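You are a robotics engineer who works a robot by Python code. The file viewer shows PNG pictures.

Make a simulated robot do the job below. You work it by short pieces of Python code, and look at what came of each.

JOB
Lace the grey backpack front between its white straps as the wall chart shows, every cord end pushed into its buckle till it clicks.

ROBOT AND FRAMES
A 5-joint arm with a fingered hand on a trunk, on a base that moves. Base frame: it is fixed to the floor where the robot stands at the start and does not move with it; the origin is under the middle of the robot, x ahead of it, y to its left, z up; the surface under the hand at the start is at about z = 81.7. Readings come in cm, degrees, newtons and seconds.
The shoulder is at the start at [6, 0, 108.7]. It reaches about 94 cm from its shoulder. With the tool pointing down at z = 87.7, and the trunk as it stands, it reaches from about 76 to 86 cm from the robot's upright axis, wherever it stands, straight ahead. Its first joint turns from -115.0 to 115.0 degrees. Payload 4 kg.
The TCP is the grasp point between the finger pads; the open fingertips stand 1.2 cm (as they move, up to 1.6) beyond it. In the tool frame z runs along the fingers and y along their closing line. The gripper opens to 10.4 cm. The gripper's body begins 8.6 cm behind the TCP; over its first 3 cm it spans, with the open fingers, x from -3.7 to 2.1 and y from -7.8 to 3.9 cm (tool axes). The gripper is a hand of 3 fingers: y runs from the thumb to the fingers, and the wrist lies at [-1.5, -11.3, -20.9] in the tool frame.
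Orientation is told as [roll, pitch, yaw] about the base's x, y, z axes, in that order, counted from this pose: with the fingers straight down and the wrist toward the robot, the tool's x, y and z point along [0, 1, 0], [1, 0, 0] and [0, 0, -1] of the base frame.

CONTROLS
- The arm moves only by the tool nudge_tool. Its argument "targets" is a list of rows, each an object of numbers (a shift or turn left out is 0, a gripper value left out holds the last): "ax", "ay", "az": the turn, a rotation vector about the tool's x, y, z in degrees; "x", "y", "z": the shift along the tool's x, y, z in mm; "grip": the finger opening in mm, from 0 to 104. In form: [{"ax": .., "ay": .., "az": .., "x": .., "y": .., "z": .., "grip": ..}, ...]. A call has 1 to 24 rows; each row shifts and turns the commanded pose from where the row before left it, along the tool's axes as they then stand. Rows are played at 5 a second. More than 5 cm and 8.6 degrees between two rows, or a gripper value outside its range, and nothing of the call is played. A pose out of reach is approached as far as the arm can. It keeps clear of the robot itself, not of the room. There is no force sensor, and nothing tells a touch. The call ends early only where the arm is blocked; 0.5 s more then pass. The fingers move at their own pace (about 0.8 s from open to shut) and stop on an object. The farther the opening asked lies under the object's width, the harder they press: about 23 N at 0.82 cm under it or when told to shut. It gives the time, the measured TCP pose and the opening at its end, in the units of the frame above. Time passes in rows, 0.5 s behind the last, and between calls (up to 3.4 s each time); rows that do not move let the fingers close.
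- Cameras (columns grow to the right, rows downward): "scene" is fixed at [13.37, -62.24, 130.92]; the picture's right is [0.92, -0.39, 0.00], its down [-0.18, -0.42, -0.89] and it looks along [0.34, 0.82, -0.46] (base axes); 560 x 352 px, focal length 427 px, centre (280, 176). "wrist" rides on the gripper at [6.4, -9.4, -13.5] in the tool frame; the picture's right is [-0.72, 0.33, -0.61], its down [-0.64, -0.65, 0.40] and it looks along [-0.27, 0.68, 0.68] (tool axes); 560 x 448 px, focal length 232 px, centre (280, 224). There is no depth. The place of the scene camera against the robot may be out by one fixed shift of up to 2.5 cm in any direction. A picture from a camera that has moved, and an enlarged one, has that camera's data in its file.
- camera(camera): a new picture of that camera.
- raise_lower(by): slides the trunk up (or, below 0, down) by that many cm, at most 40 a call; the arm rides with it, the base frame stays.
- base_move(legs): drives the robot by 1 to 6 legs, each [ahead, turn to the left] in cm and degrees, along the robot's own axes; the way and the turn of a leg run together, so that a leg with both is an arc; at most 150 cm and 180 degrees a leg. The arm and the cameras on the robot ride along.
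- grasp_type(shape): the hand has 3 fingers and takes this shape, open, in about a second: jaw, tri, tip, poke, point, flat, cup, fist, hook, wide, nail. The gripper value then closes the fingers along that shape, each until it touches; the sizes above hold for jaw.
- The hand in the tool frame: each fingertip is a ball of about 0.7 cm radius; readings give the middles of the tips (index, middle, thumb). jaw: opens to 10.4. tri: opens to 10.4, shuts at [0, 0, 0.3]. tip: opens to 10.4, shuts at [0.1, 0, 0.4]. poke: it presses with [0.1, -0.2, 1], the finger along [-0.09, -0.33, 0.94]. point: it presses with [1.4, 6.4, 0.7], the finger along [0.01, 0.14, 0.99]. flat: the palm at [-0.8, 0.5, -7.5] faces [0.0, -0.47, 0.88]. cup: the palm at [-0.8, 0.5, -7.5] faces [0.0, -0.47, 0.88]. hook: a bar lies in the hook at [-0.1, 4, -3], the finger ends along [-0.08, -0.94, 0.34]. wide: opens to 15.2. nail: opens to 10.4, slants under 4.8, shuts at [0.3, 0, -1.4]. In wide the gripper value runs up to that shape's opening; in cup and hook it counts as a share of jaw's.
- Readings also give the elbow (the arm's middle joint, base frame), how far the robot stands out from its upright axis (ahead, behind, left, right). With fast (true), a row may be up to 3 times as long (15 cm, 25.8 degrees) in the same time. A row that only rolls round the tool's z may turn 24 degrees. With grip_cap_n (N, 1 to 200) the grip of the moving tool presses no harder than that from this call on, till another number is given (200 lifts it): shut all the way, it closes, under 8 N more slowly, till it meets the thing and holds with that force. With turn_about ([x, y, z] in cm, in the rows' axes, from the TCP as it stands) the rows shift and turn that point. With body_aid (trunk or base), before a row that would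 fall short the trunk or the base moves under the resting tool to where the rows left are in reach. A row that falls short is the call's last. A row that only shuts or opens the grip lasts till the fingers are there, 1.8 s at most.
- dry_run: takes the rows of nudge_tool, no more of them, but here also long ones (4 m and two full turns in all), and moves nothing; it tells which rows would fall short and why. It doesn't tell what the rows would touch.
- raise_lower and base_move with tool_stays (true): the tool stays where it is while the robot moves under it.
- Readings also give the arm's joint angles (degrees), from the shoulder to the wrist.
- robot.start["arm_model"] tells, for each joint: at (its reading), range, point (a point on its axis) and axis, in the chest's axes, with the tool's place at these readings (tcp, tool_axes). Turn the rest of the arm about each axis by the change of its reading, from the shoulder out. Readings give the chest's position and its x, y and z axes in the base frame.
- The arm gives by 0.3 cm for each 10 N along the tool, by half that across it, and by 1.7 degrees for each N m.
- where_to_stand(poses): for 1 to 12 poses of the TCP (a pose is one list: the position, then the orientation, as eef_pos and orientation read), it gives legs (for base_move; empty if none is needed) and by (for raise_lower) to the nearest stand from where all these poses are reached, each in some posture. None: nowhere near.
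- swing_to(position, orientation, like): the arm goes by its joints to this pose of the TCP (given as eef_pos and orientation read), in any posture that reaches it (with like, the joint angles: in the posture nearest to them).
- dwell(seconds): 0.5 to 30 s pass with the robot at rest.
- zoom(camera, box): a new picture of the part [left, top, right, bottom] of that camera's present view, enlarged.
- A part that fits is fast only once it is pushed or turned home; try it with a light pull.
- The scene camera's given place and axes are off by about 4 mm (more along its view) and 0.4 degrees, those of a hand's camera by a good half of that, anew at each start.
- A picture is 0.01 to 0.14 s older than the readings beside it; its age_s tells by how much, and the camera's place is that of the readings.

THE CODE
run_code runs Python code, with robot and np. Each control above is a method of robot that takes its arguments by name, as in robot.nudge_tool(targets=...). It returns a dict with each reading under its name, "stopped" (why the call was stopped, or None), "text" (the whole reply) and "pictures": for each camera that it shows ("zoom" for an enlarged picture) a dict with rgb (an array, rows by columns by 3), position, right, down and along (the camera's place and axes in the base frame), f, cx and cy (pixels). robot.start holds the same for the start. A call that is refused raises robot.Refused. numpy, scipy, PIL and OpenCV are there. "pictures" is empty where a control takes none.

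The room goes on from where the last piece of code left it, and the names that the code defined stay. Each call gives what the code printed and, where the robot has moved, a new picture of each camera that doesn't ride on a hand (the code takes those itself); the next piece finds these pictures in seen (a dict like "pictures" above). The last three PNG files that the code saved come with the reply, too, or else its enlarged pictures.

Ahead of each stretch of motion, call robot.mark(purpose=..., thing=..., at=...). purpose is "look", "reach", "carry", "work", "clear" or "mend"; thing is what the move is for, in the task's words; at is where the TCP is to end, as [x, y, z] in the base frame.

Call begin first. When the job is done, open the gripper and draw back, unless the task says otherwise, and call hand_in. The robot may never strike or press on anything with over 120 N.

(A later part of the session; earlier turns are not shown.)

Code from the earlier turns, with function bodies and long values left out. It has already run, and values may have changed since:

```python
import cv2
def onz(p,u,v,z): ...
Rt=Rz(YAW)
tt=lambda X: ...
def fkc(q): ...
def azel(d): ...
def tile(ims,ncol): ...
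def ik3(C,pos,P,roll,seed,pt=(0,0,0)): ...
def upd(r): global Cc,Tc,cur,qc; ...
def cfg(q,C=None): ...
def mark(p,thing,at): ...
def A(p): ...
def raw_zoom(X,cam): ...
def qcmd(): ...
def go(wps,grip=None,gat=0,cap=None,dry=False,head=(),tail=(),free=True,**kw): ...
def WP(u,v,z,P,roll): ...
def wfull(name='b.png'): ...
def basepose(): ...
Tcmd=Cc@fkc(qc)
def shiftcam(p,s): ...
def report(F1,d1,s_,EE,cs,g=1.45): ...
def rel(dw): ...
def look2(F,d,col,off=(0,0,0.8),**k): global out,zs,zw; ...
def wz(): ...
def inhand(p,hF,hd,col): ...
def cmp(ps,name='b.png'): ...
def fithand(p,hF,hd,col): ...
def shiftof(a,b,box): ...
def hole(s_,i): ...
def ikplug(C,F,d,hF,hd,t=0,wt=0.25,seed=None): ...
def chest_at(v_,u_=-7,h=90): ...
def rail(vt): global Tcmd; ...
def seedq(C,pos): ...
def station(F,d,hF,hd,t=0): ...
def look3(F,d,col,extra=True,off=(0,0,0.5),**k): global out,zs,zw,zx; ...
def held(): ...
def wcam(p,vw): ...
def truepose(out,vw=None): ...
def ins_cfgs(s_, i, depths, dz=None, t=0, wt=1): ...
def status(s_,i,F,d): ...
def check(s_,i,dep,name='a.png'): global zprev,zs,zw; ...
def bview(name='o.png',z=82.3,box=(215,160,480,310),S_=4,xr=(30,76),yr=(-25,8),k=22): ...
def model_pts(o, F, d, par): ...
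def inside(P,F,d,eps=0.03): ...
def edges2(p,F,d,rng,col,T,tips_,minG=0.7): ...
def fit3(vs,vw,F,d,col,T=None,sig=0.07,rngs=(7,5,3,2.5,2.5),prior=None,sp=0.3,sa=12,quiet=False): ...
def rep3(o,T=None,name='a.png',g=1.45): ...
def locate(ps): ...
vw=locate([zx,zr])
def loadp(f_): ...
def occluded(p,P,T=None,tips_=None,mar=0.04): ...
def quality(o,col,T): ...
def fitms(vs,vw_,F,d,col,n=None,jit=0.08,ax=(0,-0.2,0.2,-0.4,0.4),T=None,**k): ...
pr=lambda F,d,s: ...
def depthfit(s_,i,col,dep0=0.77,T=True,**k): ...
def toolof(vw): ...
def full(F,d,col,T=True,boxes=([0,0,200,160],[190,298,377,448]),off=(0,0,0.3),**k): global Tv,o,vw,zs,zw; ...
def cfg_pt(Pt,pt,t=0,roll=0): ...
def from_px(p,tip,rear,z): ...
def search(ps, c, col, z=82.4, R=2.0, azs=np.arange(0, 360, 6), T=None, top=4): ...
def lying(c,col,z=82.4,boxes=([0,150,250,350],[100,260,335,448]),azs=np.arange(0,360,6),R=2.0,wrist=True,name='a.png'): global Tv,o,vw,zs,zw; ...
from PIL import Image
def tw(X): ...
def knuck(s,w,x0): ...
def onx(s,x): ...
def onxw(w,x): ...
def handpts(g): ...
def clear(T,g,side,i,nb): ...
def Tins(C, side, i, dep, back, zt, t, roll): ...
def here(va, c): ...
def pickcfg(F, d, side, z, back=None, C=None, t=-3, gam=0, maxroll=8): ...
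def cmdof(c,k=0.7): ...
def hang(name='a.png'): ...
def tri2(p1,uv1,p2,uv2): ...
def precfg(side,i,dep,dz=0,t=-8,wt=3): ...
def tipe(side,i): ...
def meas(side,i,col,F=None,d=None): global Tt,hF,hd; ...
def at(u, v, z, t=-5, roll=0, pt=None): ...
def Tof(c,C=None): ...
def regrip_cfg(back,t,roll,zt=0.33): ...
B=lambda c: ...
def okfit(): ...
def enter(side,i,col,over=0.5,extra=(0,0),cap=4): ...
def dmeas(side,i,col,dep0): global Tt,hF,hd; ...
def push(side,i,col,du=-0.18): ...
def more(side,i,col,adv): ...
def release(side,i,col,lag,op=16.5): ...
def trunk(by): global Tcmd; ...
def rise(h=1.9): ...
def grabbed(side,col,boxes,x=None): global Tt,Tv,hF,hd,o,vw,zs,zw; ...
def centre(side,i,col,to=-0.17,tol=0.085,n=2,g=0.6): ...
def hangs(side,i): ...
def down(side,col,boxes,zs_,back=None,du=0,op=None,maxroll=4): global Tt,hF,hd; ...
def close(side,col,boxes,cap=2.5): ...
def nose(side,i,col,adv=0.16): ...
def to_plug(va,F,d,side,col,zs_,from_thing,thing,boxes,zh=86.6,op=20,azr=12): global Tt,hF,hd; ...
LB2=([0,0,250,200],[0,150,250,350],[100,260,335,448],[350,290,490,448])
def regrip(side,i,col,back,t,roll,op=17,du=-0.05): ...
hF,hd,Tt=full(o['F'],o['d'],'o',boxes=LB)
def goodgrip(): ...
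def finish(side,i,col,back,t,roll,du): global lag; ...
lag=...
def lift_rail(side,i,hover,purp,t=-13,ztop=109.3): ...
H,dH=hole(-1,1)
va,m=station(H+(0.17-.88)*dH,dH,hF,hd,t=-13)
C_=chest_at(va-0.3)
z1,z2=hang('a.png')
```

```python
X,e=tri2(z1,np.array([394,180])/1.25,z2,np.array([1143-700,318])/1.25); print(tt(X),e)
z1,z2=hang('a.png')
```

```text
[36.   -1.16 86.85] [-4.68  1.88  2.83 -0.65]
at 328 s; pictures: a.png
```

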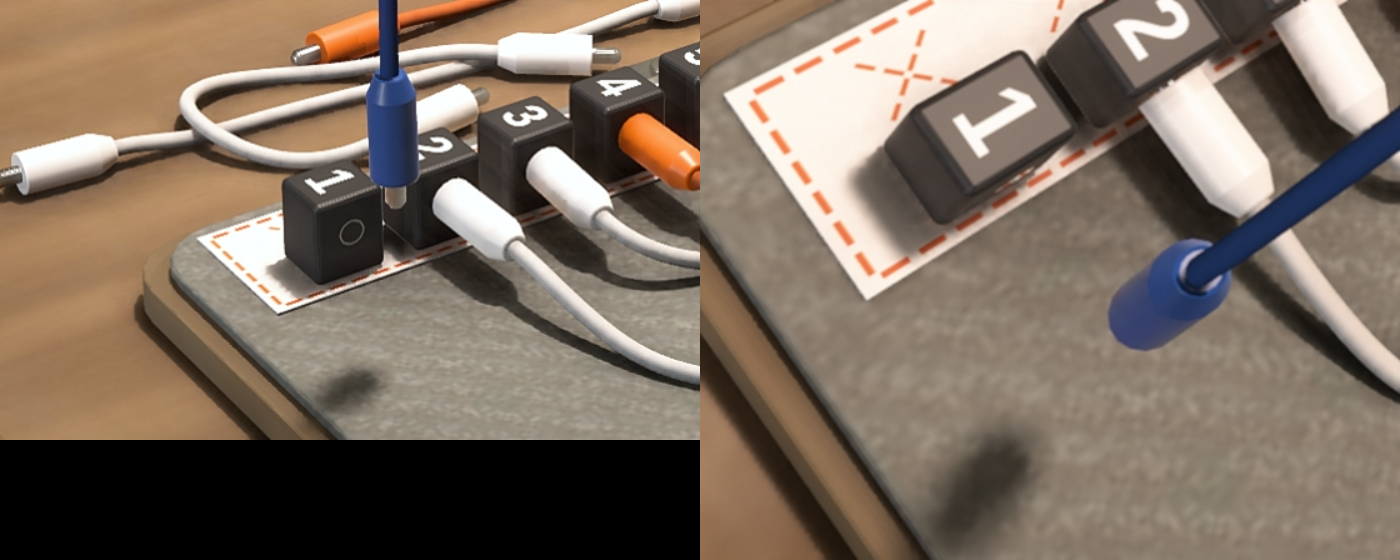

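```python
c5=precfg(-1,1,-0.45,2.3,t=-13); c6=precfg(-1,1,-0.45,-0.05,t=-13); print(tt(c5[:3]),c5[3:],tt(c6[:3]),c6[3:],precfg.m)
W=[WP(36.05,-2.0,103.6,140,0),WP(36.0,-7.5,100.3,139,0),WP(36.3,-13.5,95.3,136,0),WP(39.3,-17.6,90.5,133,0),WP(39.0,-17.5,87.8,131,0),c5,c6]
go(W,step=2.0,free=False); meas(-1,1,'b')
```

```text
[ 36.64 -16.78  86.37] [129.98  -1.52] [ 36.64 -16.78  84.02] [129.98  -1.52] 0.6150007973339499
t 332.0 tcp(t) [ 37.09 -16.64  84.11] rpy [-1.2, -13.2, 17.0] gap 0.83 q [ 85.7  41.4 139.4 -51.   -1.5] stop None
  rows 19 meas-cmd(t) [0.45 0.14 0.09] rot [-0.2   0.01 -0.13] tips [0.57, 1.12, 0.39] [0.01, -1.33, 0.32]
located by 5 dv [-0.07 -0.01  0.01 -0.    0.01  0.01] sd [0.03 0.03 0.05] rms 0.88
fit [(40.7, 79), (19.5, 40)] q 42 sd [0.02 0.04 0.04 0.53 0.43]
F [ 37.22 -18.26  83.36] azel [-88.1  -0.4] shift(t) [-0.02  0.01 -0.01] | tool F [-1.67 -0.2   0.77] mid [-0.22 -0.11  0.75] d [-99.8  -5.7   1.4]
pin tip: du 0.49 dz 0.03 depth -0.66  angle 1.9
  true-cmd [0.46 0.2  0.1 ] [[0.57, 1.12, 0.39], [-1.1, 1.03, 0.37], [0.01, -1.33, 0.32]]
at 332 s; pictures: scene, a.png
```

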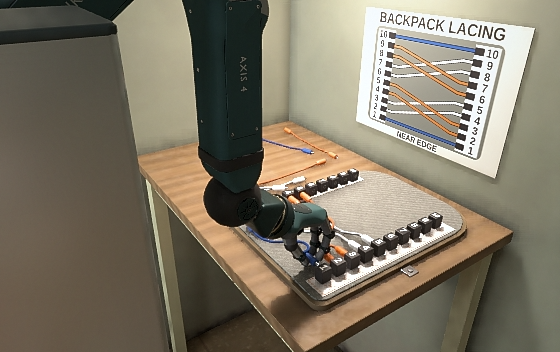

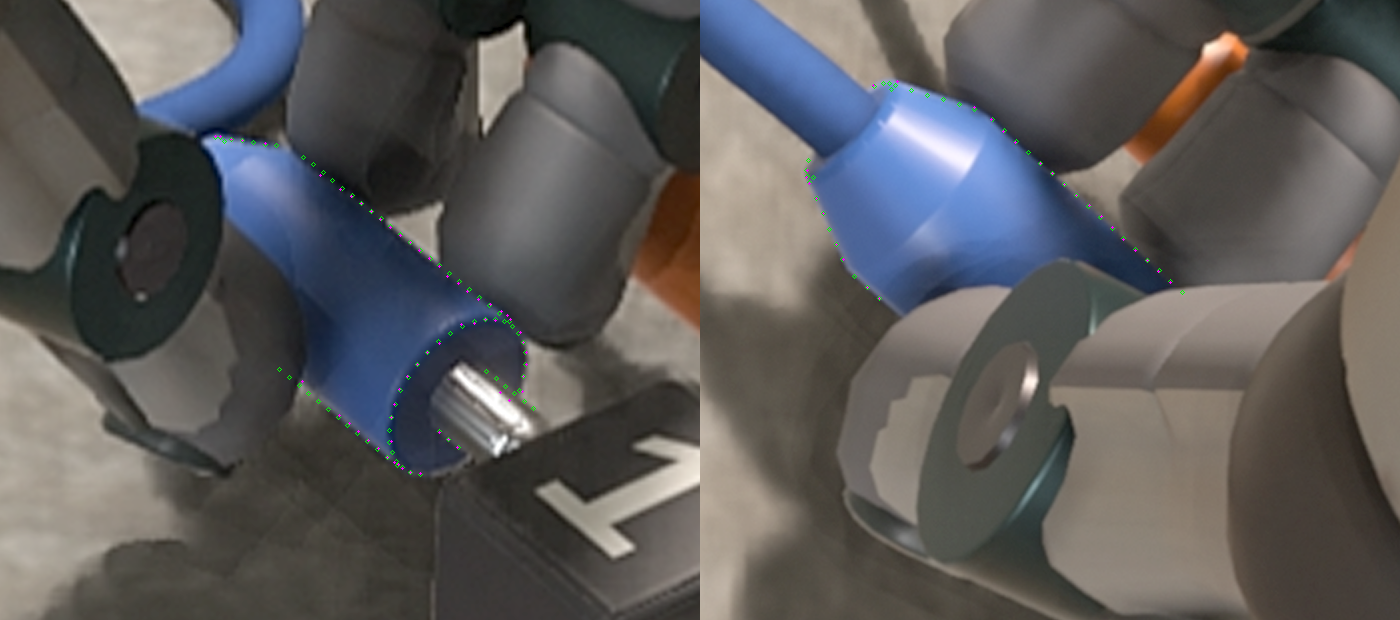

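```python
wfull('b.png')
ok=centre(-1,1,'b',tol=0.09,g=0.7); print(ok)
```

```text
t 332.9 tcp(t) [ 36.54 -17.22  84.04] rpy [-1.3, -13.2, 16.3] gap 0.82 q [ 86.3  41.5 140.1 -51.7  -1.5] stop None
  rows 3 meas-cmd(t) [0.28 0.04 0.06] rot [-0.2  -0.08 -0.07] tips [0.57, 1.12, 0.39] [0.01, -1.33, 0.32]
located by 6 dv [-0.09  0.11 -0.02  0.01  0.05  0.1 ] sd [0.04 0.02 0.05] rms 0.93
fit [(34.0, 64), (20.9, 42)] q 39 sd [0.02 0.04 0.04 0.63 0.51]
F [ 36.79 -18.8   83.29] azel [-88.8  -0.8] shift(t) [-0.01  0.02  0.  ] | tool F [-1.65 -0.2   0.77] mid [-0.21 -0.12  0.74] d [-99.8  -6.    1.9]
pin tip: du 0.06 dz -0.05 depth -0.12  angle 1.4
  true-cmd [0.43 0.12 0.07] [[0.57, 1.12, 0.39], [-1.1, 1.03, 0.37], [0.01, -1.33, 0.32]]
True
at 333 s; pictures: scene, b.png, a.png
```

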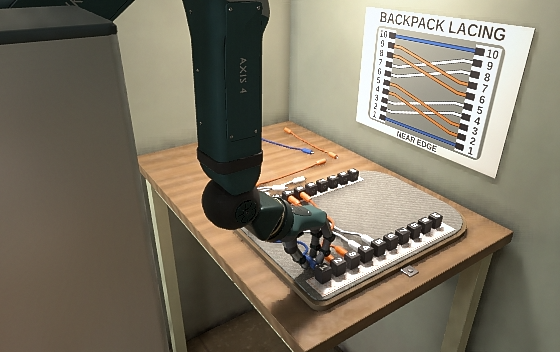

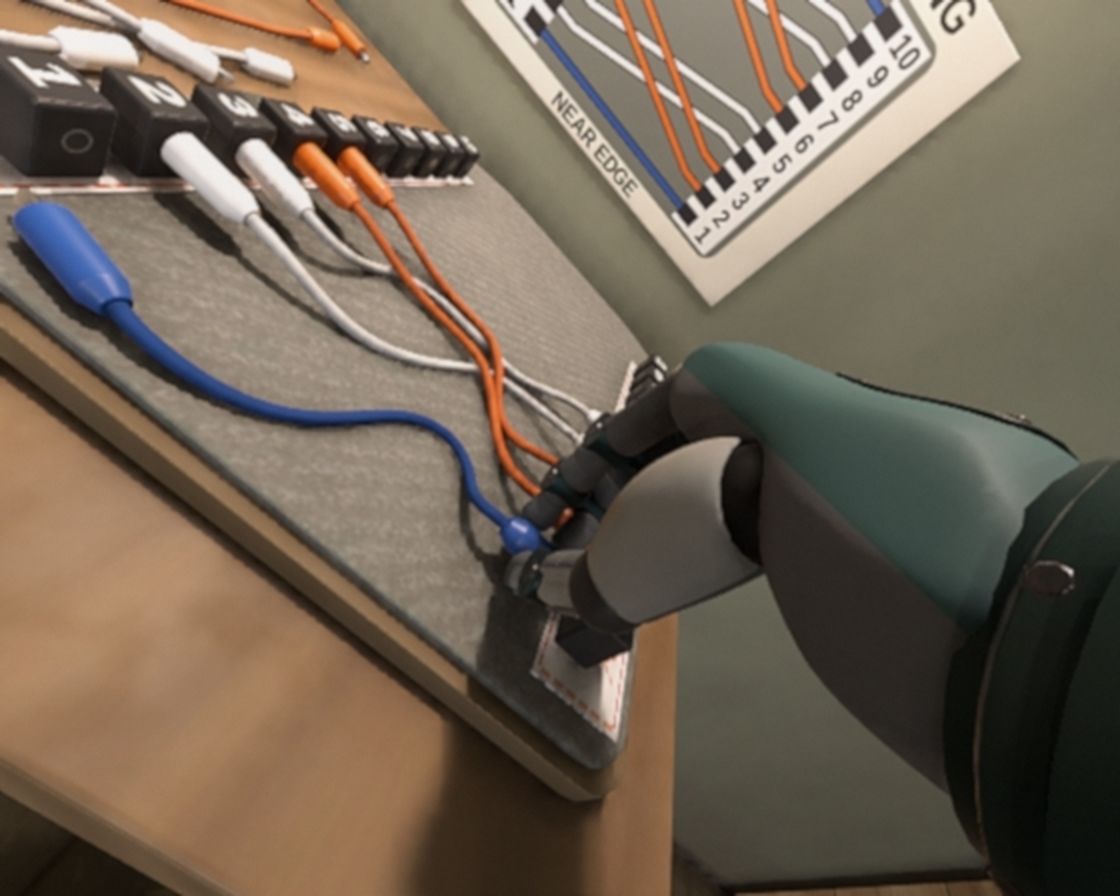

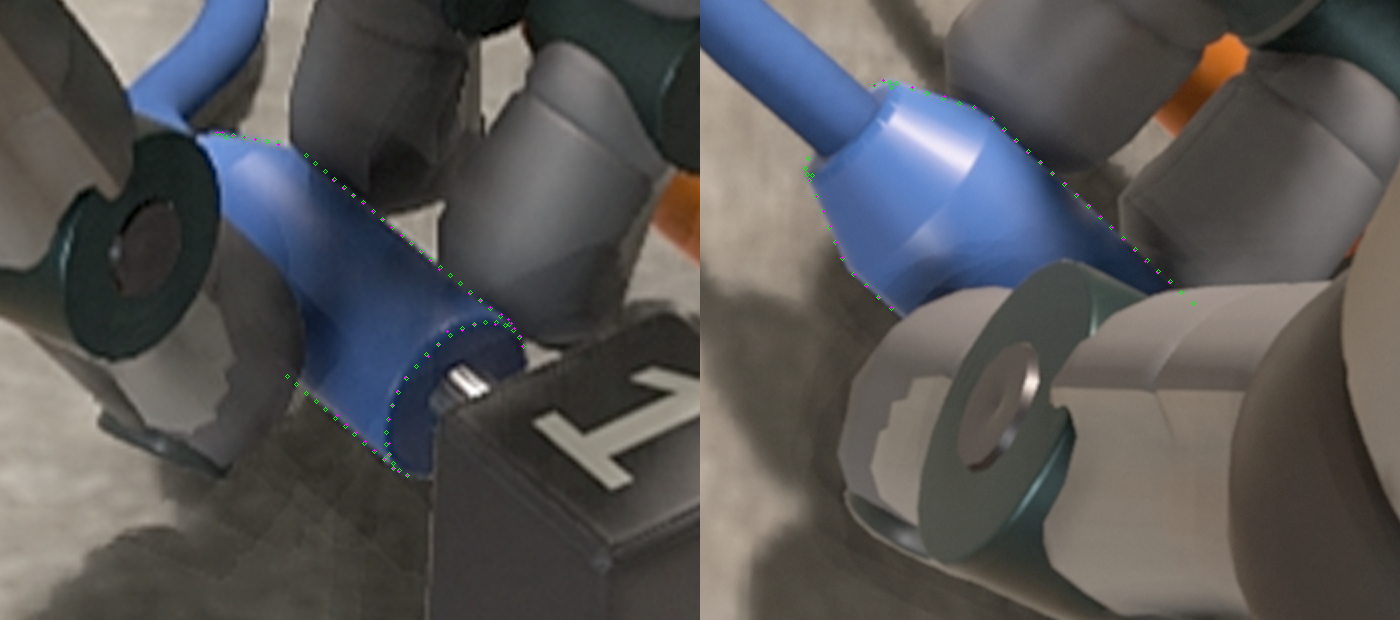

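```python
H,dH=hole(-1,1); mark('work','blue cord end into buckle R1',H-1.9*dH+[0,0,0.7])
enter(-1,1,'b',over=0.42)
```

```text
t 333.9 tcp(t) [ 36.6  -17.5   84.17] rpy [-1.3, -13.2, 16.0] gap 0.83 q [ 86.9  41.2 140.4 -51.9  -1.6] stop None
  rows 3 meas-cmd(t) [0.4  0.3  0.17] rot [-0.21  0.01 -0.46] tips [0.57, 1.12, 0.39] [0.04, -1.17, 0.3]
located by 6 dv [-0.01  0.08  0.01  0.03  0.06 -0.06] sd [0.04 0.02 0.05] rms 0.80
fit [(23.5, 55), (21.0, 38)] q 30 sd [0.02 0.04 0.04 0.75 0.61]
F [ 36.73 -19.1   83.38] azel [-86.8  -3.9] shift(t) [0.02 0.01 0.02] | tool F [-1.54 -0.14  0.83] mid [-0.09 -0.09  0.72] d [-99.6  -3.    8.1]
pin tip: du 0.02 dz -0.01 depth 0.18  angle 5.0
  true-cmd [0.37 0.24 0.19] [[0.57, 1.12, 0.39], [-1.1, 1.03, 0.37], [0.04, -1.17, 0.3]]
at 334 s; pictures: scene, a.png
```

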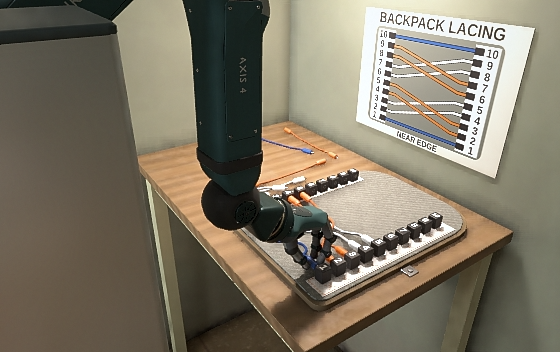

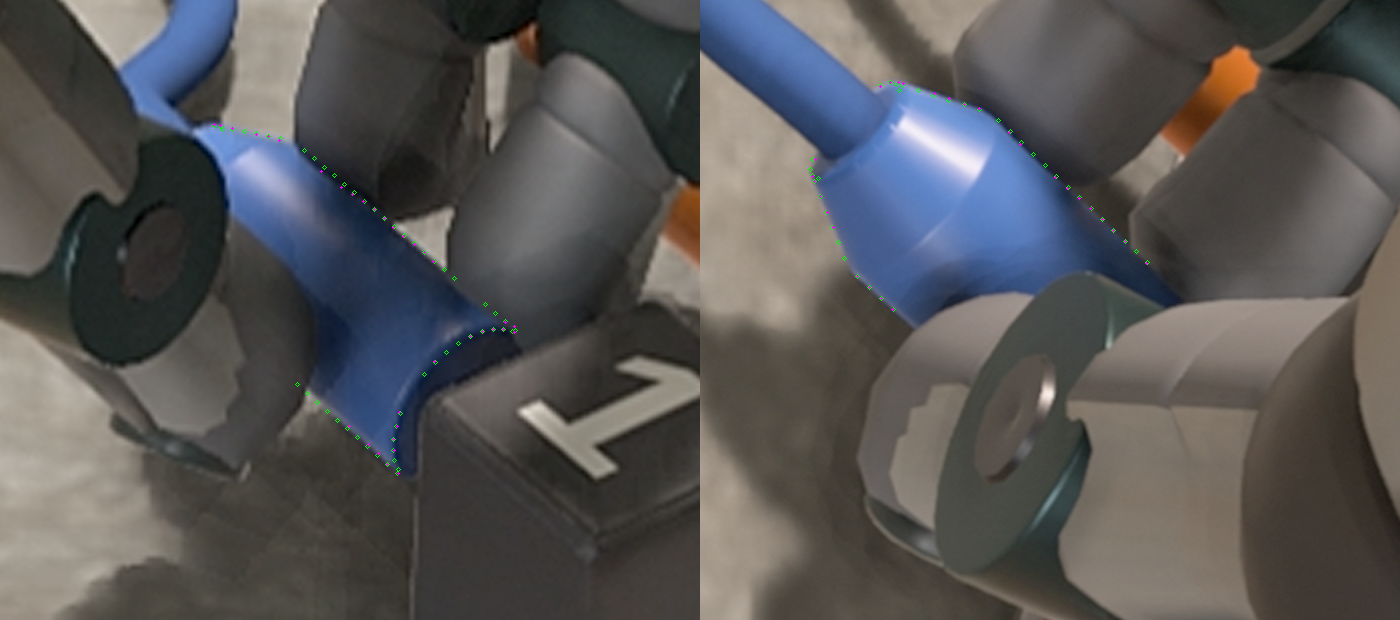

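```python
dep=finish(-1,1,'b',2.3,-16,-5,-0.28); print(dep)
```

```text
clear {'buckle': 1.22, -1: -0.25, 1: 0.44}
t 336.0 tcp(t) [ 36.51 -16.83  83.8 ] rpy [-4.2, -16.2, 20.3] gap 1.72 q [ 85.4  43.5 140.9 -57.5  -5.1] stop None
  rows 5 meas-cmd(t) [ 0.21 -0.04  0.15] rot [-0.38  0.03 -0.2 ] tips [0.52, 1.47, 0.44] [-0.06, -1.65, 0.3]
located by 5 dv [-0.   -0.03 -0.1   0.05  0.09  0.1 ] sd [0.03 0.02 0.04] rms 0.87
fit [(37.2, 73), (21.5, 41)] q 42 sd [0.02 0.04 0.03 0.38 0.37]
F [ 36.72 -19.13  83.37] azel [-88.2  -0.3] shift(t) [0.01 0.01 0.01] | tool F [-2.37 -0.28  0.63] mid [-0.93 -0.12  0.57] d [-99.3 -11.1   4.5]
pin tip: du -0.01 dz 0.03 depth 0.21  angle 1.8
  true-cmd [0.21 0.07 0.23] [[0.52, 1.47, 0.44], [-1.1, 1.57, 0.41], [-0.06, -1.65, 0.3]]
t 337.3 tcp(t) [ 36.48 -16.61  83.61] rpy [-4.3, -16.0, 20.3] gap 0.95 q [ 85.4  43.8 140.7 -57.7  -5.1] stop None
  rows 2 meas-cmd(t) [0.18 0.19 0.08] rot [-0.17 -0.09 -0.2 ] tips [0.6, 1.08, 0.31] [0.1, -1.05, 0.28]
t 338.8 tcp(t) [ 36.45 -17.64  83.55] rpy [-4.3, -16.0, 18.9] gap 0.64 q [ 86.8  43.8 140.9 -57.9  -5. ] stop None
  rows 6 meas-cmd(t) [0.36 0.39 0.03] rot [-0.19 -0.04 -0.38] tips [0.68, 1.17, 0.46] [0.13, -0.91, 0.19]
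located by 5 dv [-0.01  0.03 -0.11 -0.02  0.03  0.01] sd [0.02 0.01 0.02] rms 0.90
fit [(17.1, 32), (14.7, 22)] q 24 sd [0.02 0.02 0.02 0.72 0.62]
F [ 36.78 -19.8   83.31] azel [-89.6  -0.2] shift(t) [ 0. -0. -0.] | tool F [-2.21 -0.1   0.52] mid [-0.77  0.06  0.45] d [-99.3 -11.    4.6]
pin tip: du 0.03 dz -0.02 depth 0.88  angle 0.5
  true-cmd [0.42 0.45 0.15] [[0.68, 1.17, 0.46], [-1.2, 1.09, 0.44], [0.13, -0.91, 0.19]]
0.8793583578294036
at 339 s; pictures: scene, a.png
```

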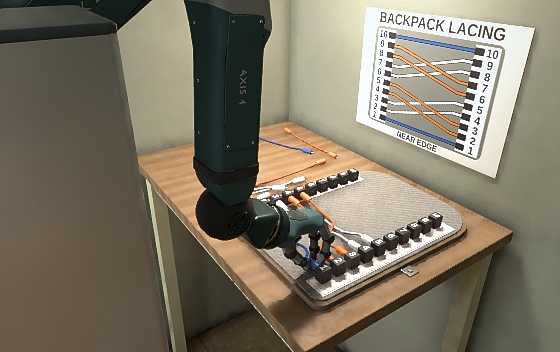

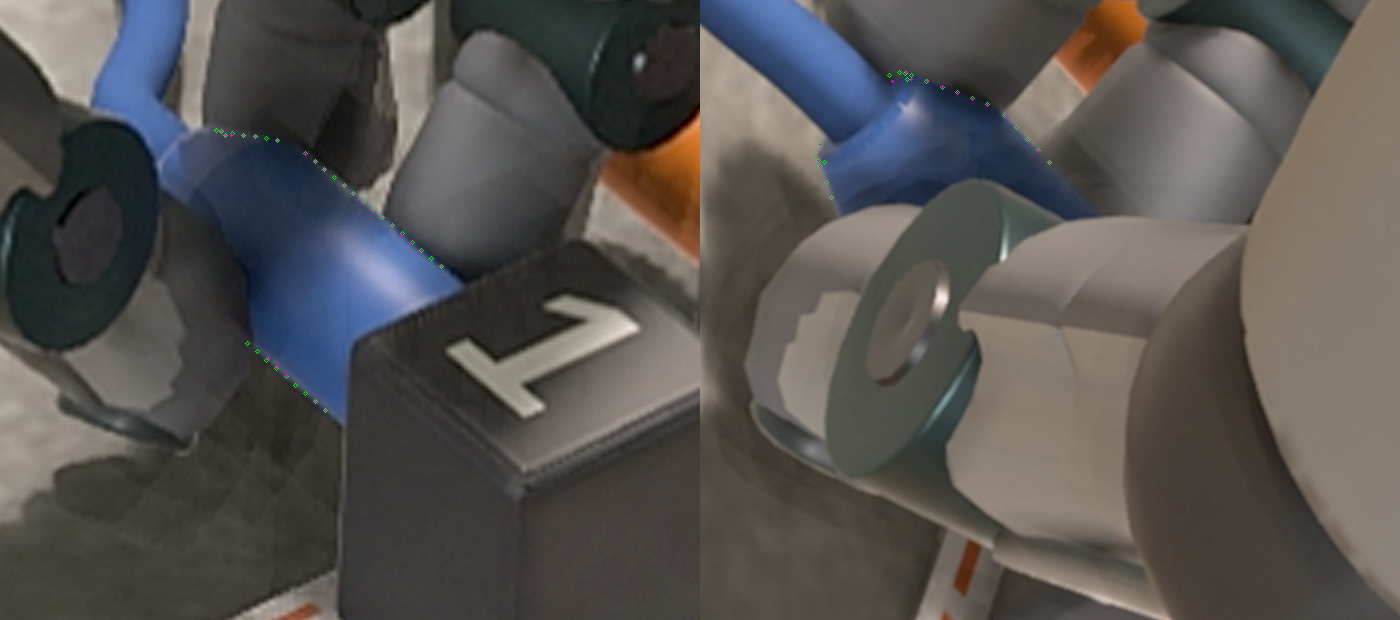

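```python
print(release(-1,1,'b',lag))
Image.open('a.png').save('c.png')
X=Rt@[34.8,-1.5,82.4]
zw=raw_zoom(X,'wrist'); zs=raw_zoom(X,'scene')
Image.fromarray(tile([cv2.resize(zs['rgb'],None,fx=1.25,fy=1.25),cv2.resize(zw['rgb'],None,fx=1.25,fy=1.25)],2)).save('b.png')
```

```text
t 340.4 tcp(t) [ 36.74 -17.59  83.65] rpy [-4.2, -16.0, 19.2] gap 1.67 q [ 86.5  43.8 140.6 -57.6  -5. ] stop None
  rows 4 meas-cmd(t) [ 0.44 -0.15  0.13] rot [-0.17  0.05 -0.06] tips [0.61, 1.6, 0.39] [-0.03, -1.74, 0.24]
located by 4 dv [-0.02 -0.06 -0.06  0.    0.07  0.06] sd [0.04 0.02 0.05] rms 0.68
fit [(22.9, 46), (20.3, 46)] q 29 sd [0.02 0.03 0.02 0.65 0.66]
F [ 36.77 -19.83  83.34] azel [-89.3  -0.9] shift(t) [0.02 0.03 0.02] | tool F [-2.27 -0.18  0.53] mid [-0.83 -0.02  0.45] d [-99.2 -11.5   5.6]
pin tip: du 0.03 dz -0.00 depth 0.91  angle 1.1
  true-cmd [ 0.26 -0.11  0.22] [[0.61, 1.6, 0.39], [-1.11, 1.46, 0.41], [-0.03, -1.74, 0.24]]
(np.float64(0.9101343375074786), array([ 0.01, -1.  , -0.02]), array([ 0.26, -0.11,  0.22]))
at 340 s; pictures: scene, a.png, c.png, b.png
```

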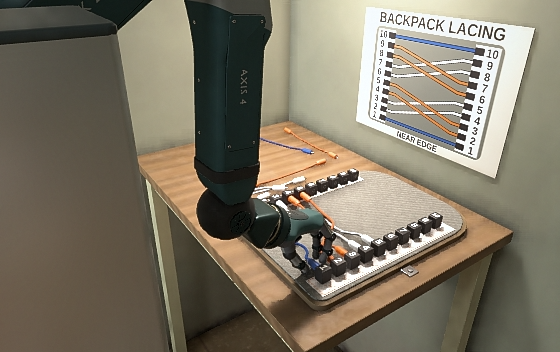

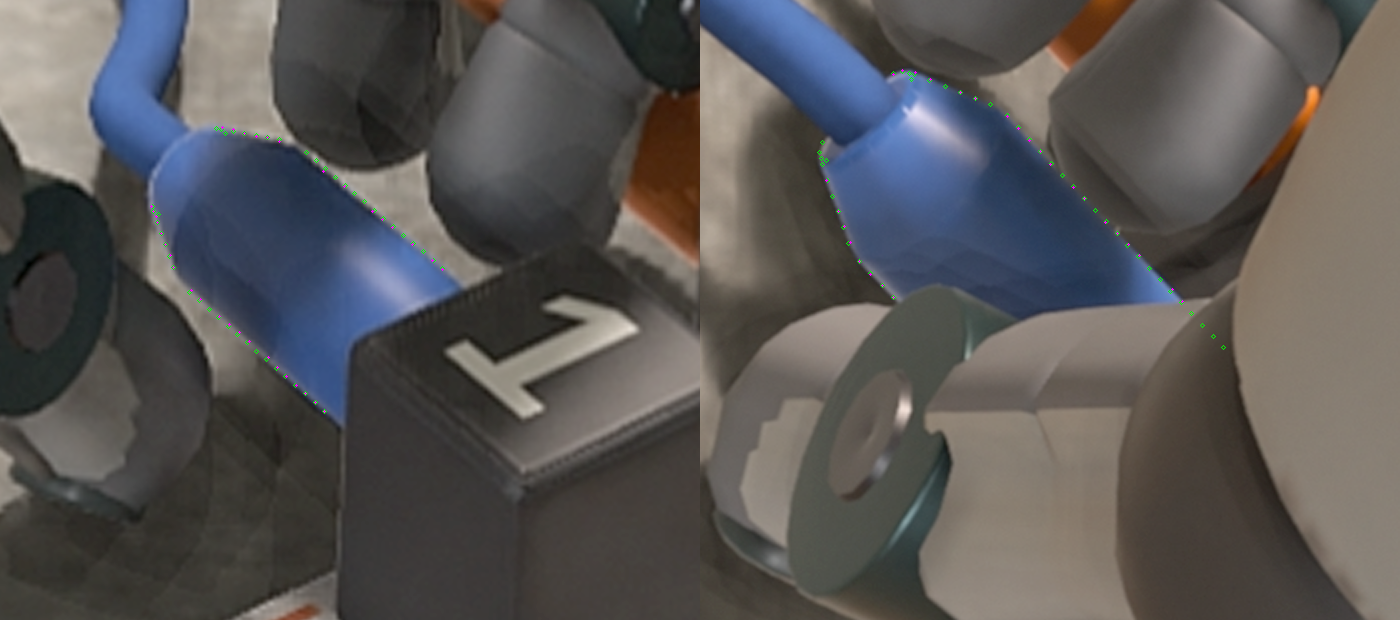

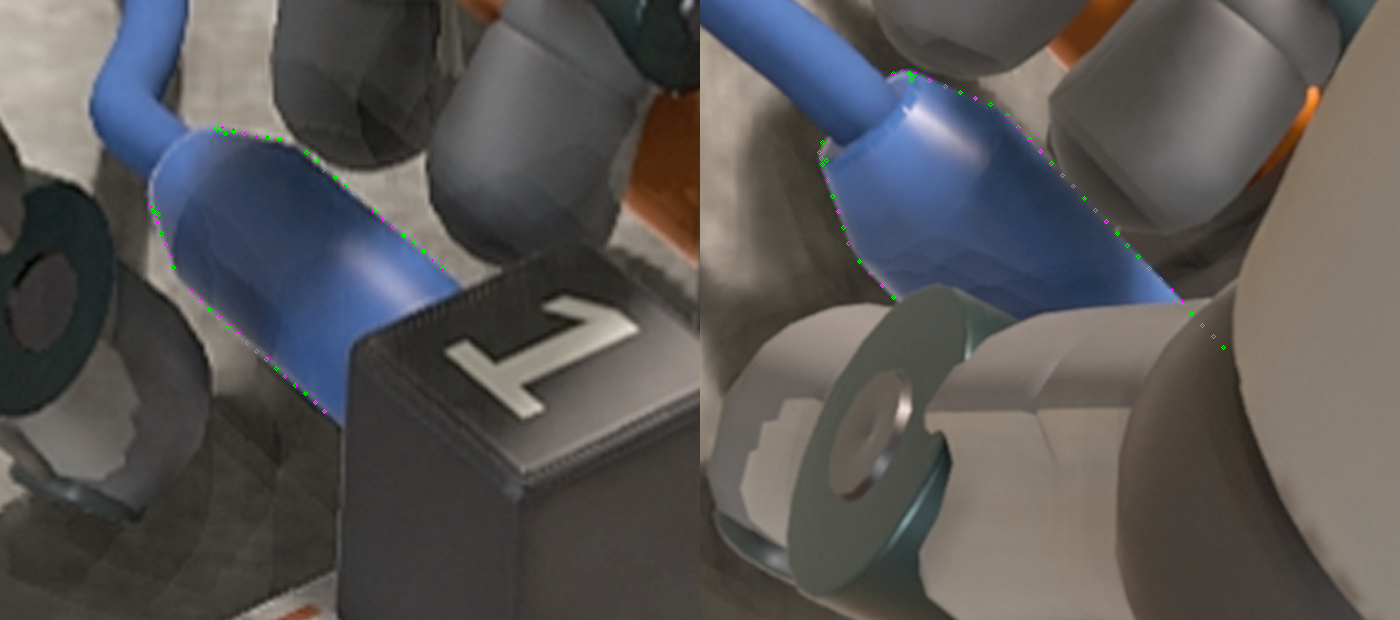

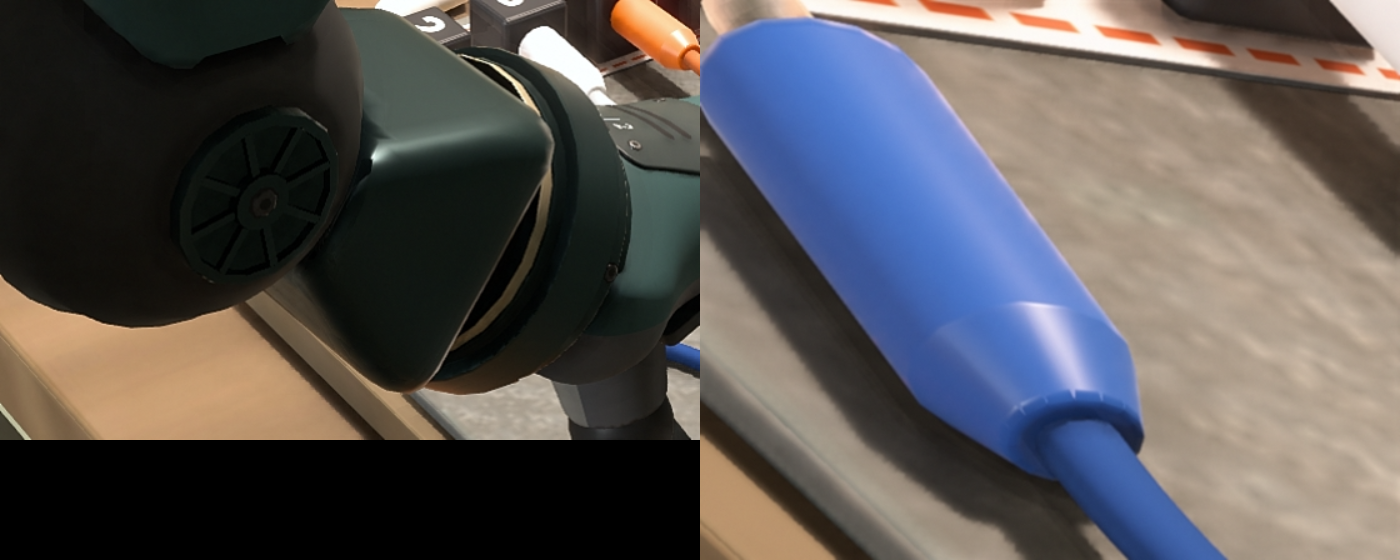

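```python
p=A(zw) if False else wcam(zw,vw)
a=onz(p,(800-700)/1.25,95/1.25,82.4); b=onz(p,(1075-700)/1.25,440/1.25,82.4); print(tt(a),tt(b),np.linalg.norm(a-b),azel(tt(a-b)))
d=(a-b)/np.linalg.norm(a-b); F=b+3.01*d
H,dH=hole(1,1)
va,m=station(H+(0.17-.88)*dH,dH,np.array([1.25,-0.1,0.72]),np.array([1.,0,0]),t=-13); print(va,m)
for v_ in (-12,-10,-8,-6,-4): print(v_,end=' '); pickcfg(F,d,1,82.96,C=chest_at(v_),maxroll=0)
wfull('b.png')
```

```text
[34.41  0.32 82.4 ] [33.89 -2.61 82.4 ] 2.98058875829826 (np.float64(79.87653259413206), np.float64(0.0))
-7.265040230280571 0.005959147825314243
-12 pick roll 0 in-hand yaw 15.1 err 0.00
-10 pick roll 0 in-hand yaw 12.3 err 0.00
-8 pick roll 0 in-hand yaw 9.6 err 0.00
-6 pick roll 0 in-hand yaw 6.8 err 0.00
-4 pick roll 0 in-hand yaw 4.0 err 0.00
at 340 s; pictures: b.png
```

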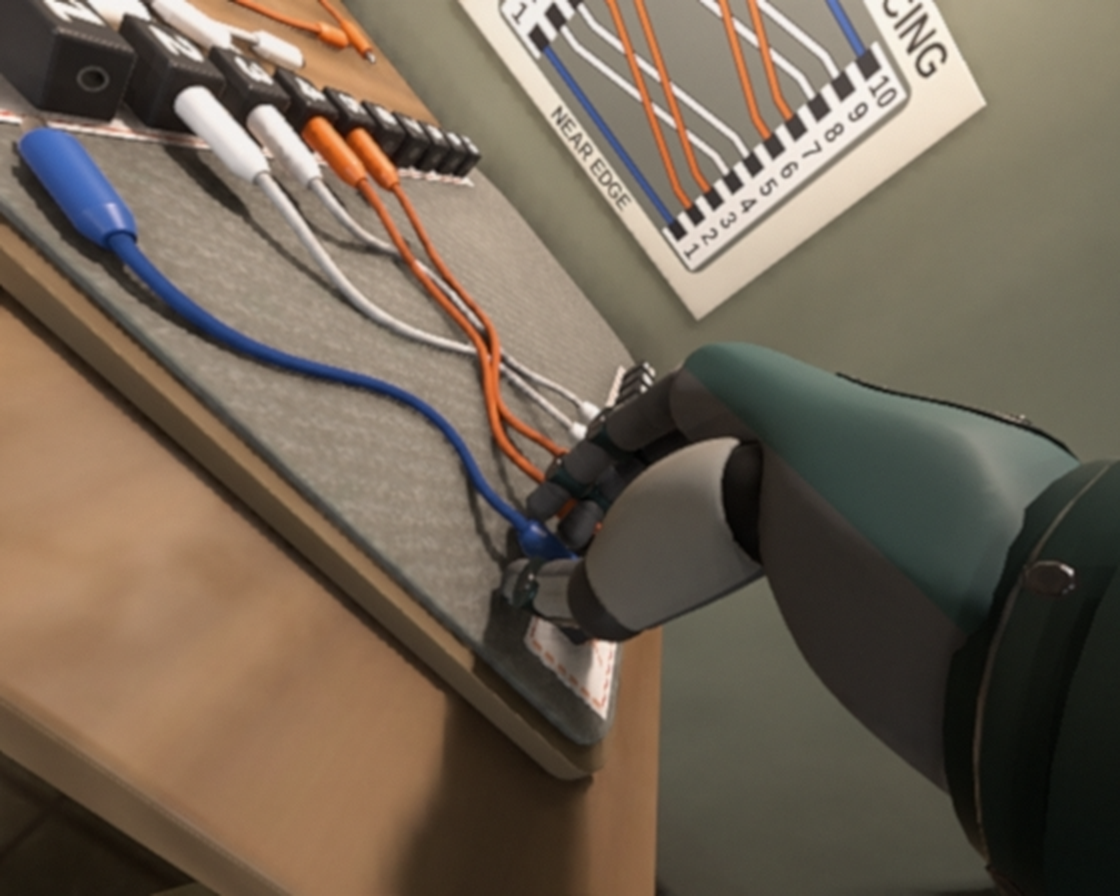

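```python
Tcmd[:3,3]+=0.6*(Tc[:3,3]-Tcmd[:3,3])
to_plug(-6.0,F,d,1,'b',82.96,'blue cord end in buckle R1','free end of the blue cord',LB2)
```

```text
pick roll 2 in-hand yaw 5.0 err 0.00
t 342.0 tcp(t) [ 34.08 -22.12  86.56] rpy [1.4, -3.3, 6.5] gap 1.85 q [ 93.2  31.  142.3 -33.5   2.1] stop None
  rows 5 meas-cmd(t) [ 0.08  0.09 -0.04] rot [-0.33  0.12 -0.16] tips [0.58, 1.68, 0.41] [0.07, -1.76, 0.3]
base [-6.95 -6.69 89.82] asked -6.0 0.4 meas-cmd [-0.07  0.27  0.06]
t 343.9 tcp(t) [34.18 -1.44 86.63] rpy [1.2, -3.2, 6.9] gap 1.85 q [ 93.3  31.  142.3 -33.6   2. ] stop None
located by 9 dv [-0.21  0.06 -0.07  0.09 -0.13  0.02] sd [0.01 0.01 0.02] rms 0.93
fit [(44.5, 86), (65.7, 109)]
F [34.59  0.35 82.39] azel [77.6 -0.2] shift(t) [0. 0. 0.] | tool F [ 1.78 -0.01  4.27] mid [ 0.34 -0.2   4.23] d [99.1 12.9  3.1]
at 344 s; pictures: scene, a.png
```

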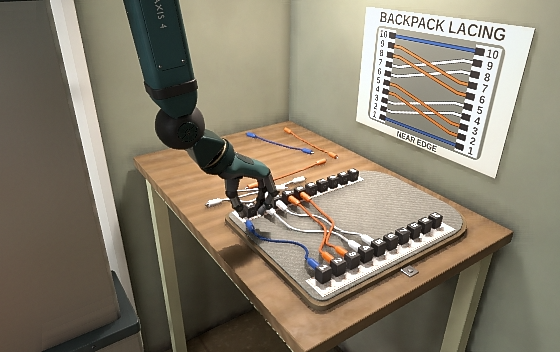

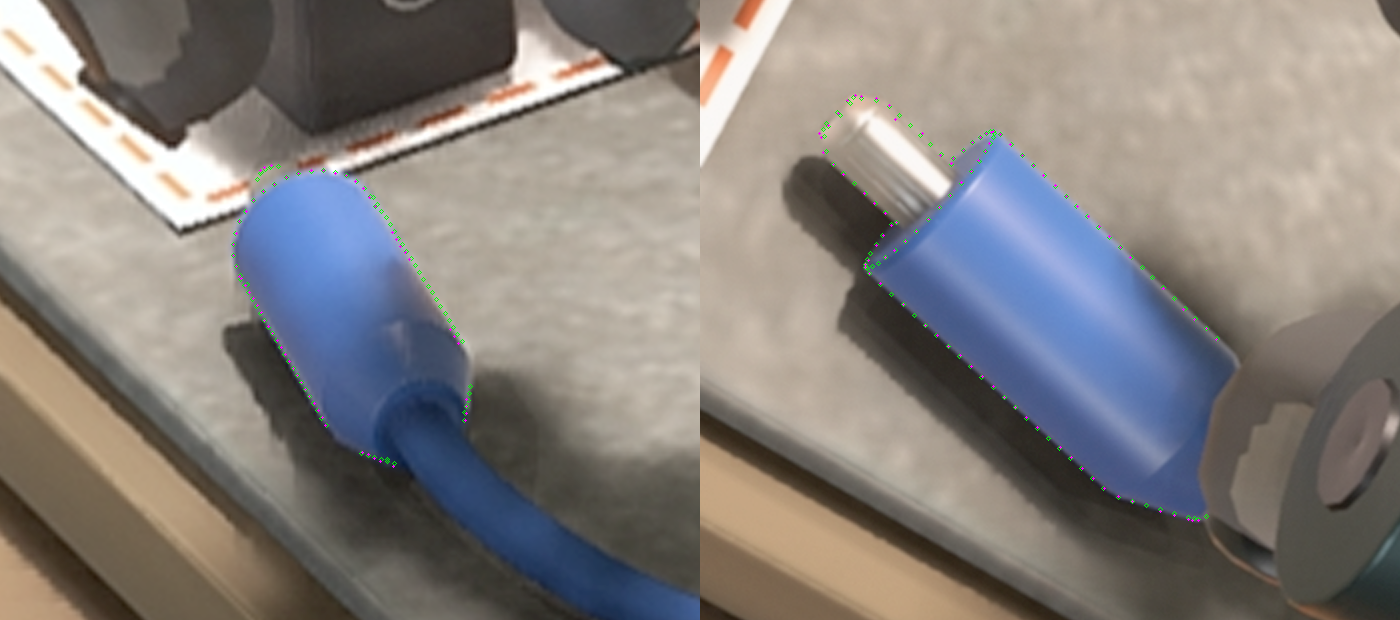

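```python
down(1,'b',LB2,82.96)
if okfit(): close(1,'b',LB2); goodgrip()
```

```text
pick roll 4 in-hand yaw 6.5 err 0.00
t 345.1 tcp(t) [34.05 -0.9  83.07] rpy [2.5, -2.9, 6.1] gap 1.85 q [ 92.5  38.6 140.1 -38.7   3.9] stop None
  rows 4 meas-cmd(t) [-0.24  0.07  0.11] rot [ 0.03 -0.02 -0.21] tips [0.58, 1.68, 0.41] [0.07, -1.76, 0.3]
located by 3 dv [-0.06 -0.02 -0.05 -0.06  0.02 -0.01] sd [0.01 0.04 0.05] rms 0.37
fit [(39.6, 86), (44.5, 100)] q 56 sd [0.01 0.04 0.03 0.2  0.24]
F [34.6   0.36 82.39] azel [77.5  0. ] shift(t) [ 0.03 -0.02 -0.01] | tool F [1.3  0.17 0.67] mid [-0.14  0.    0.6 ] d [99.2 11.6  4.9]
[34.27 -0.94 82.99] [34.3  -0.97 82.96] [[0.58, 1.68, 0.41], [-1.06, 1.78, 0.47], [0.07, -1.76, 0.3]]
t 346.0 tcp(t) [34.06 -0.91 83.07] rpy [2.5, -2.9, 6.1] gap 0.91 q [ 92.5  38.6 140.1 -38.7   3.8] stop None
  rows 1 meas-cmd(t) [-0.24  0.06  0.11] rot [ 0.03 -0.02 -0.21] tips [0.56, 1.05, 0.43] [0.0, -1.4, 0.34]
located by 3 dv [-0.06 -0.03 -0.05 -0.06  0.02 -0.  ] sd [0.01 0.04 0.05] rms 0.37
fit [(33.5, 65), (54.6, 91)] q 65 sd [0.01 0.04 0.03 0.23 0.27]
fit [(32.1, 65), (52.6, 91)] q 61 sd [0.01 0.04 0.03 0.23 0.27]
fit [(24.0, 62), (55.1, 91)] q 56 sd [0.02 0.04 0.03 0.25 0.33]
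F [34.36  0.42 82.37] azel [82.6 -0.3] shift(t) [ 0.01 -0.01 -0.  ] | tool F [ 1.33 -0.05  0.68] mid [-0.12 -0.09  0.6 ] d [99.8  2.7  5.1]
[34.24 -0.94 82.99] [34.3  -0.97 82.96] [[0.56, 1.05, 0.43], [-1.04, 1.11, 0.37], [0.0, -1.4, 0.34]]
grip ok True
at 346 s; pictures: scene, a.png
```

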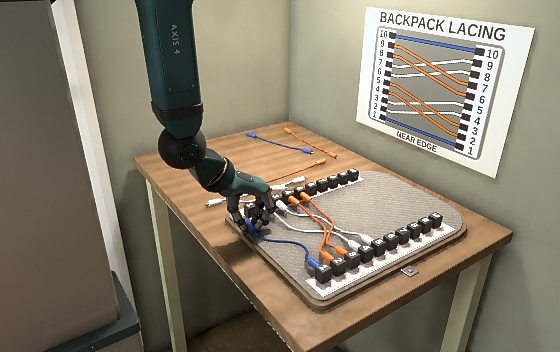

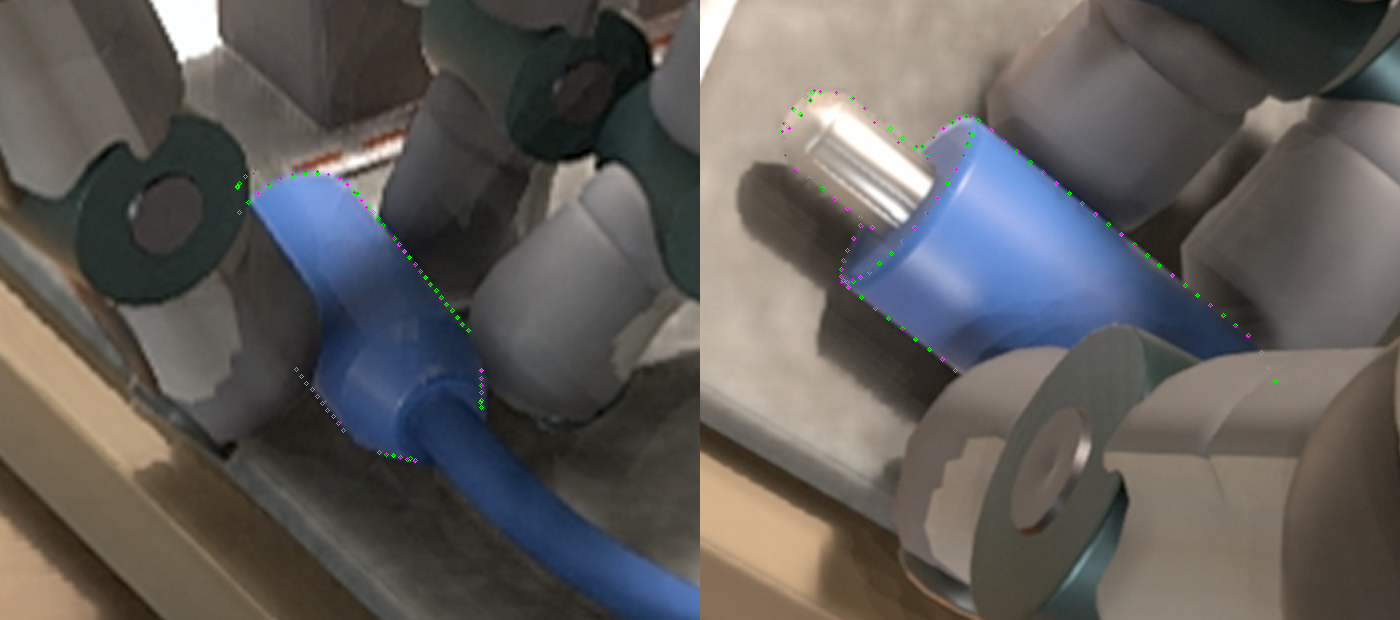

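```python
c6=precfg(1,1,-0.45,-0.05,t=-13); print(tt(c6[:3]),c6[3:],precfg.m)
H,dH=hole(1,1); print(station(H+(0.17-.88)*dH,dH,hF,hd,t=-13),basepose())
if precfg.m<3.5:
    mark('carry','blue cord end to buckle L1',c6)
    c0=cfg(qcmd()); c1=c0*0.65+c6*0.35; c1[2]=c6[2]+0.15
    go([c1,c6],step=0.9,astep=4,free=False); meas(1,1,'b')
    ok=centre(1,1,'b',tol=0.09,g=0.7); print(ok)
```

```text
[36.57 -0.45 83.99] [129.99  -0.28] 3.9125818573019084
(np.float64(-10.824810281126618), np.float64(0.008579688461651176)) (np.float64(-6.939731850802351), np.float64(-6.858871761372959), np.float64(89.81490293208348))
at 346 s; pictures: none, as the robot has not moved
```

```python
mark('carry','blue cord end to buckle L1',c6)
c0=cfg(qcmd()); c1=c0*0.65+c6*0.35; c1[2]=c6[2]+0.15
go([c1,c6],step=0.9,astep=4,free=False); meas(1,1,'b')
ok=centre(1,1,'b',tol=0.09,g=0.7); print(ok)
```

```text
t 348.1 tcp(t) [36.57 -0.64 84.02] rpy [-0.4, -13.1, 10.5] gap 0.78 q [ 91.5  41.7 140.7 -52.5  -0.5] stop None
  rows 5 meas-cmd(t) [ 0.   -0.18  0.03] rot [-0.1  -0.22  0.17] tips [0.56, 1.05, 0.43] [-0.01, -1.32, 0.31]
located by 17 dv [ 0.    0.05  0.03  0.02  0.12 -0.09] sd [0.01 0.01 0.01] rms 0.76
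fit [(35.4, 63), (47.0, 90)] q 59 sd [0.01 0.01 0.01 0.28 0.28]
F [36.67  0.81 83.19] azel [89.3 -3.6] shift(t) [-0.  0. -0.] | tool F [ 1.31 -0.07  0.75] mid [-0.14 -0.04  0.67] d [99.8 -2.2  5.3]
pin tip: du -0.07 dz -0.19 depth -0.51  angle 3.7
  true-cmd [-0.03 -0.04 -0.05] [[0.56, 1.05, 0.43], [-1.11, 1.23, 0.39], [-0.01, -1.32, 0.31]]
t 348.8 tcp(t) [36.53 -0.15 84.09] rpy [-0.4, -13.1, 11.2] gap 0.78 q [ 91.   41.3 140.5 -51.9  -0.5] stop None
  rows 2 meas-cmd(t) [-0.1  -0.04 -0.02] rot [-0.11 -0.16 -0.07] tips [0.56, 1.05, 0.43] [-0.01, -1.32, 0.31]
located by 17 dv [-0.09  0.06 -0.15  0.03 -0.06  0.04] sd [0.01 0.01 0.01] rms 0.78
fit [(31.7, 65), (40.4, 77)] q 51 sd [0.01 0.01 0.01 0.27 0.26]
F [36.82  1.13 83.32] azel [89.2 -4.6] shift(t) [-0.01 -0.   -0.01] | tool F [ 1.31 -0.07  0.76] mid [-0.14 -0.04  0.66] d [99.7 -1.7  7. ]
pin tip: du 0.07 dz -0.08 depth -0.20  angle 4.6
  true-cmd [ 0.06 -0.06 -0.02] [[0.56, 1.05, 0.43], [-1.11, 1.23, 0.39], [-0.01, -1.32, 0.31]]
True
at 349 s; pictures: scene, a.png
```

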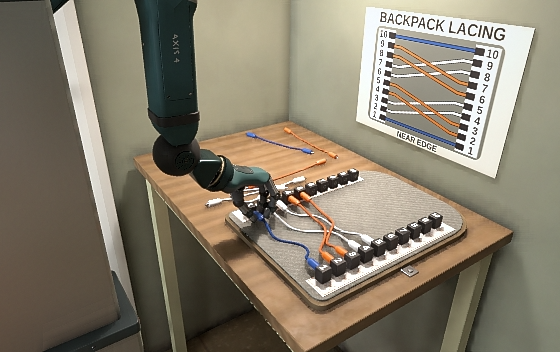

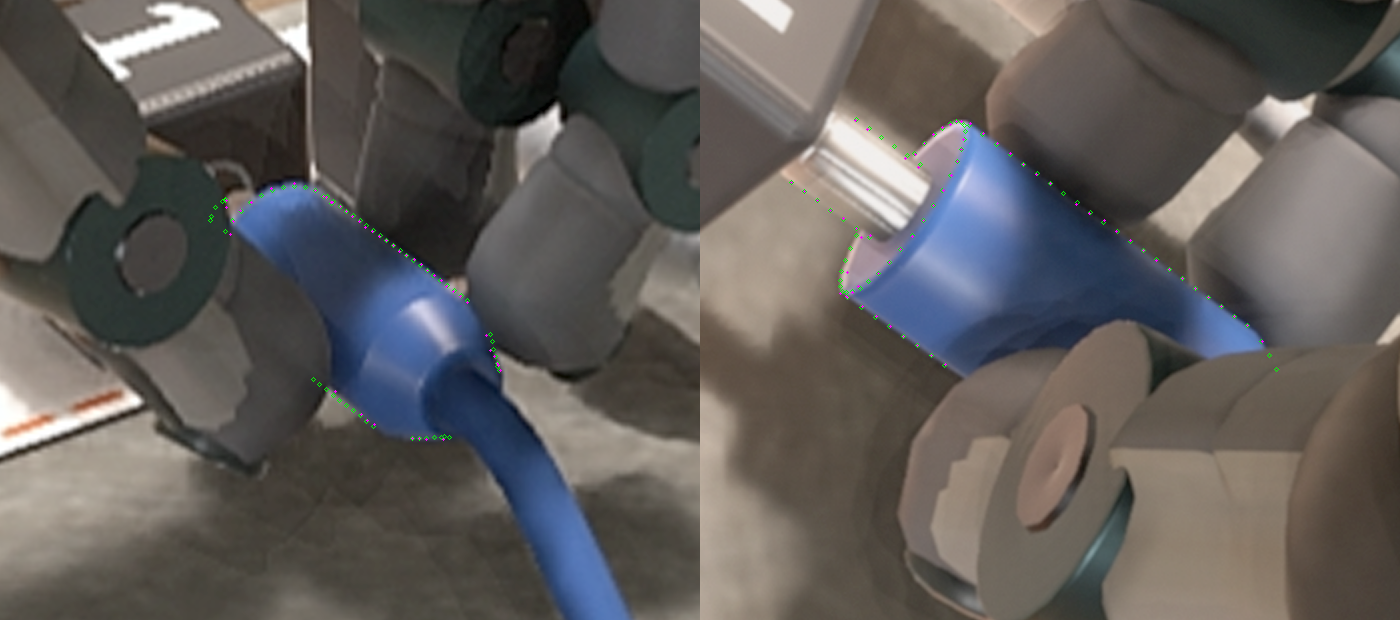

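```python
H,dH=hole(1,1); mark('work','blue cord end into buckle L1',H-1.5*dH+[0,0,0.7])
enter(1,1,'b',over=0.42)
```

```text
t 349.7 tcp(t) [36.46  0.41 84.15] rpy [-0.5, -13.2, 12.0] gap 0.95 q [ 90.2  41.  140.9 -52.1  -0.7] stop None
  rows 3 meas-cmd(t) [-0.11 -0.1   0.01] rot [-0.21 -0.26 -0.06] tips [0.47, 1.06, 0.4] [-0.02, -1.18, 0.29]
located by 17 dv [-0.13 -0.01 -0.07 -0.01 -0.05 -0.07] sd [0.01 0.01 0.01] rms 0.73
fit [(28.6, 54), (36.5, 63)] q 48 sd [0.01 0.01 0.01 0.27 0.28]
F [36.72  1.53 83.42] azel [87.1 -5.4] shift(t) [-0.  0. -0.] | tool F [ 1.14 -0.02  0.82] mid [-0.3  -0.06  0.68] d [99.5  3.   9.5]
pin tip: du 0.01 dz 0.01 depth 0.21  angle 6.2
  true-cmd [-0.02 -0.11  0.09] [[0.47, 1.06, 0.4], [-1.02, 1.15, 0.3], [-0.02, -1.18, 0.29]]
at 350 s; pictures: scene, a.png
```

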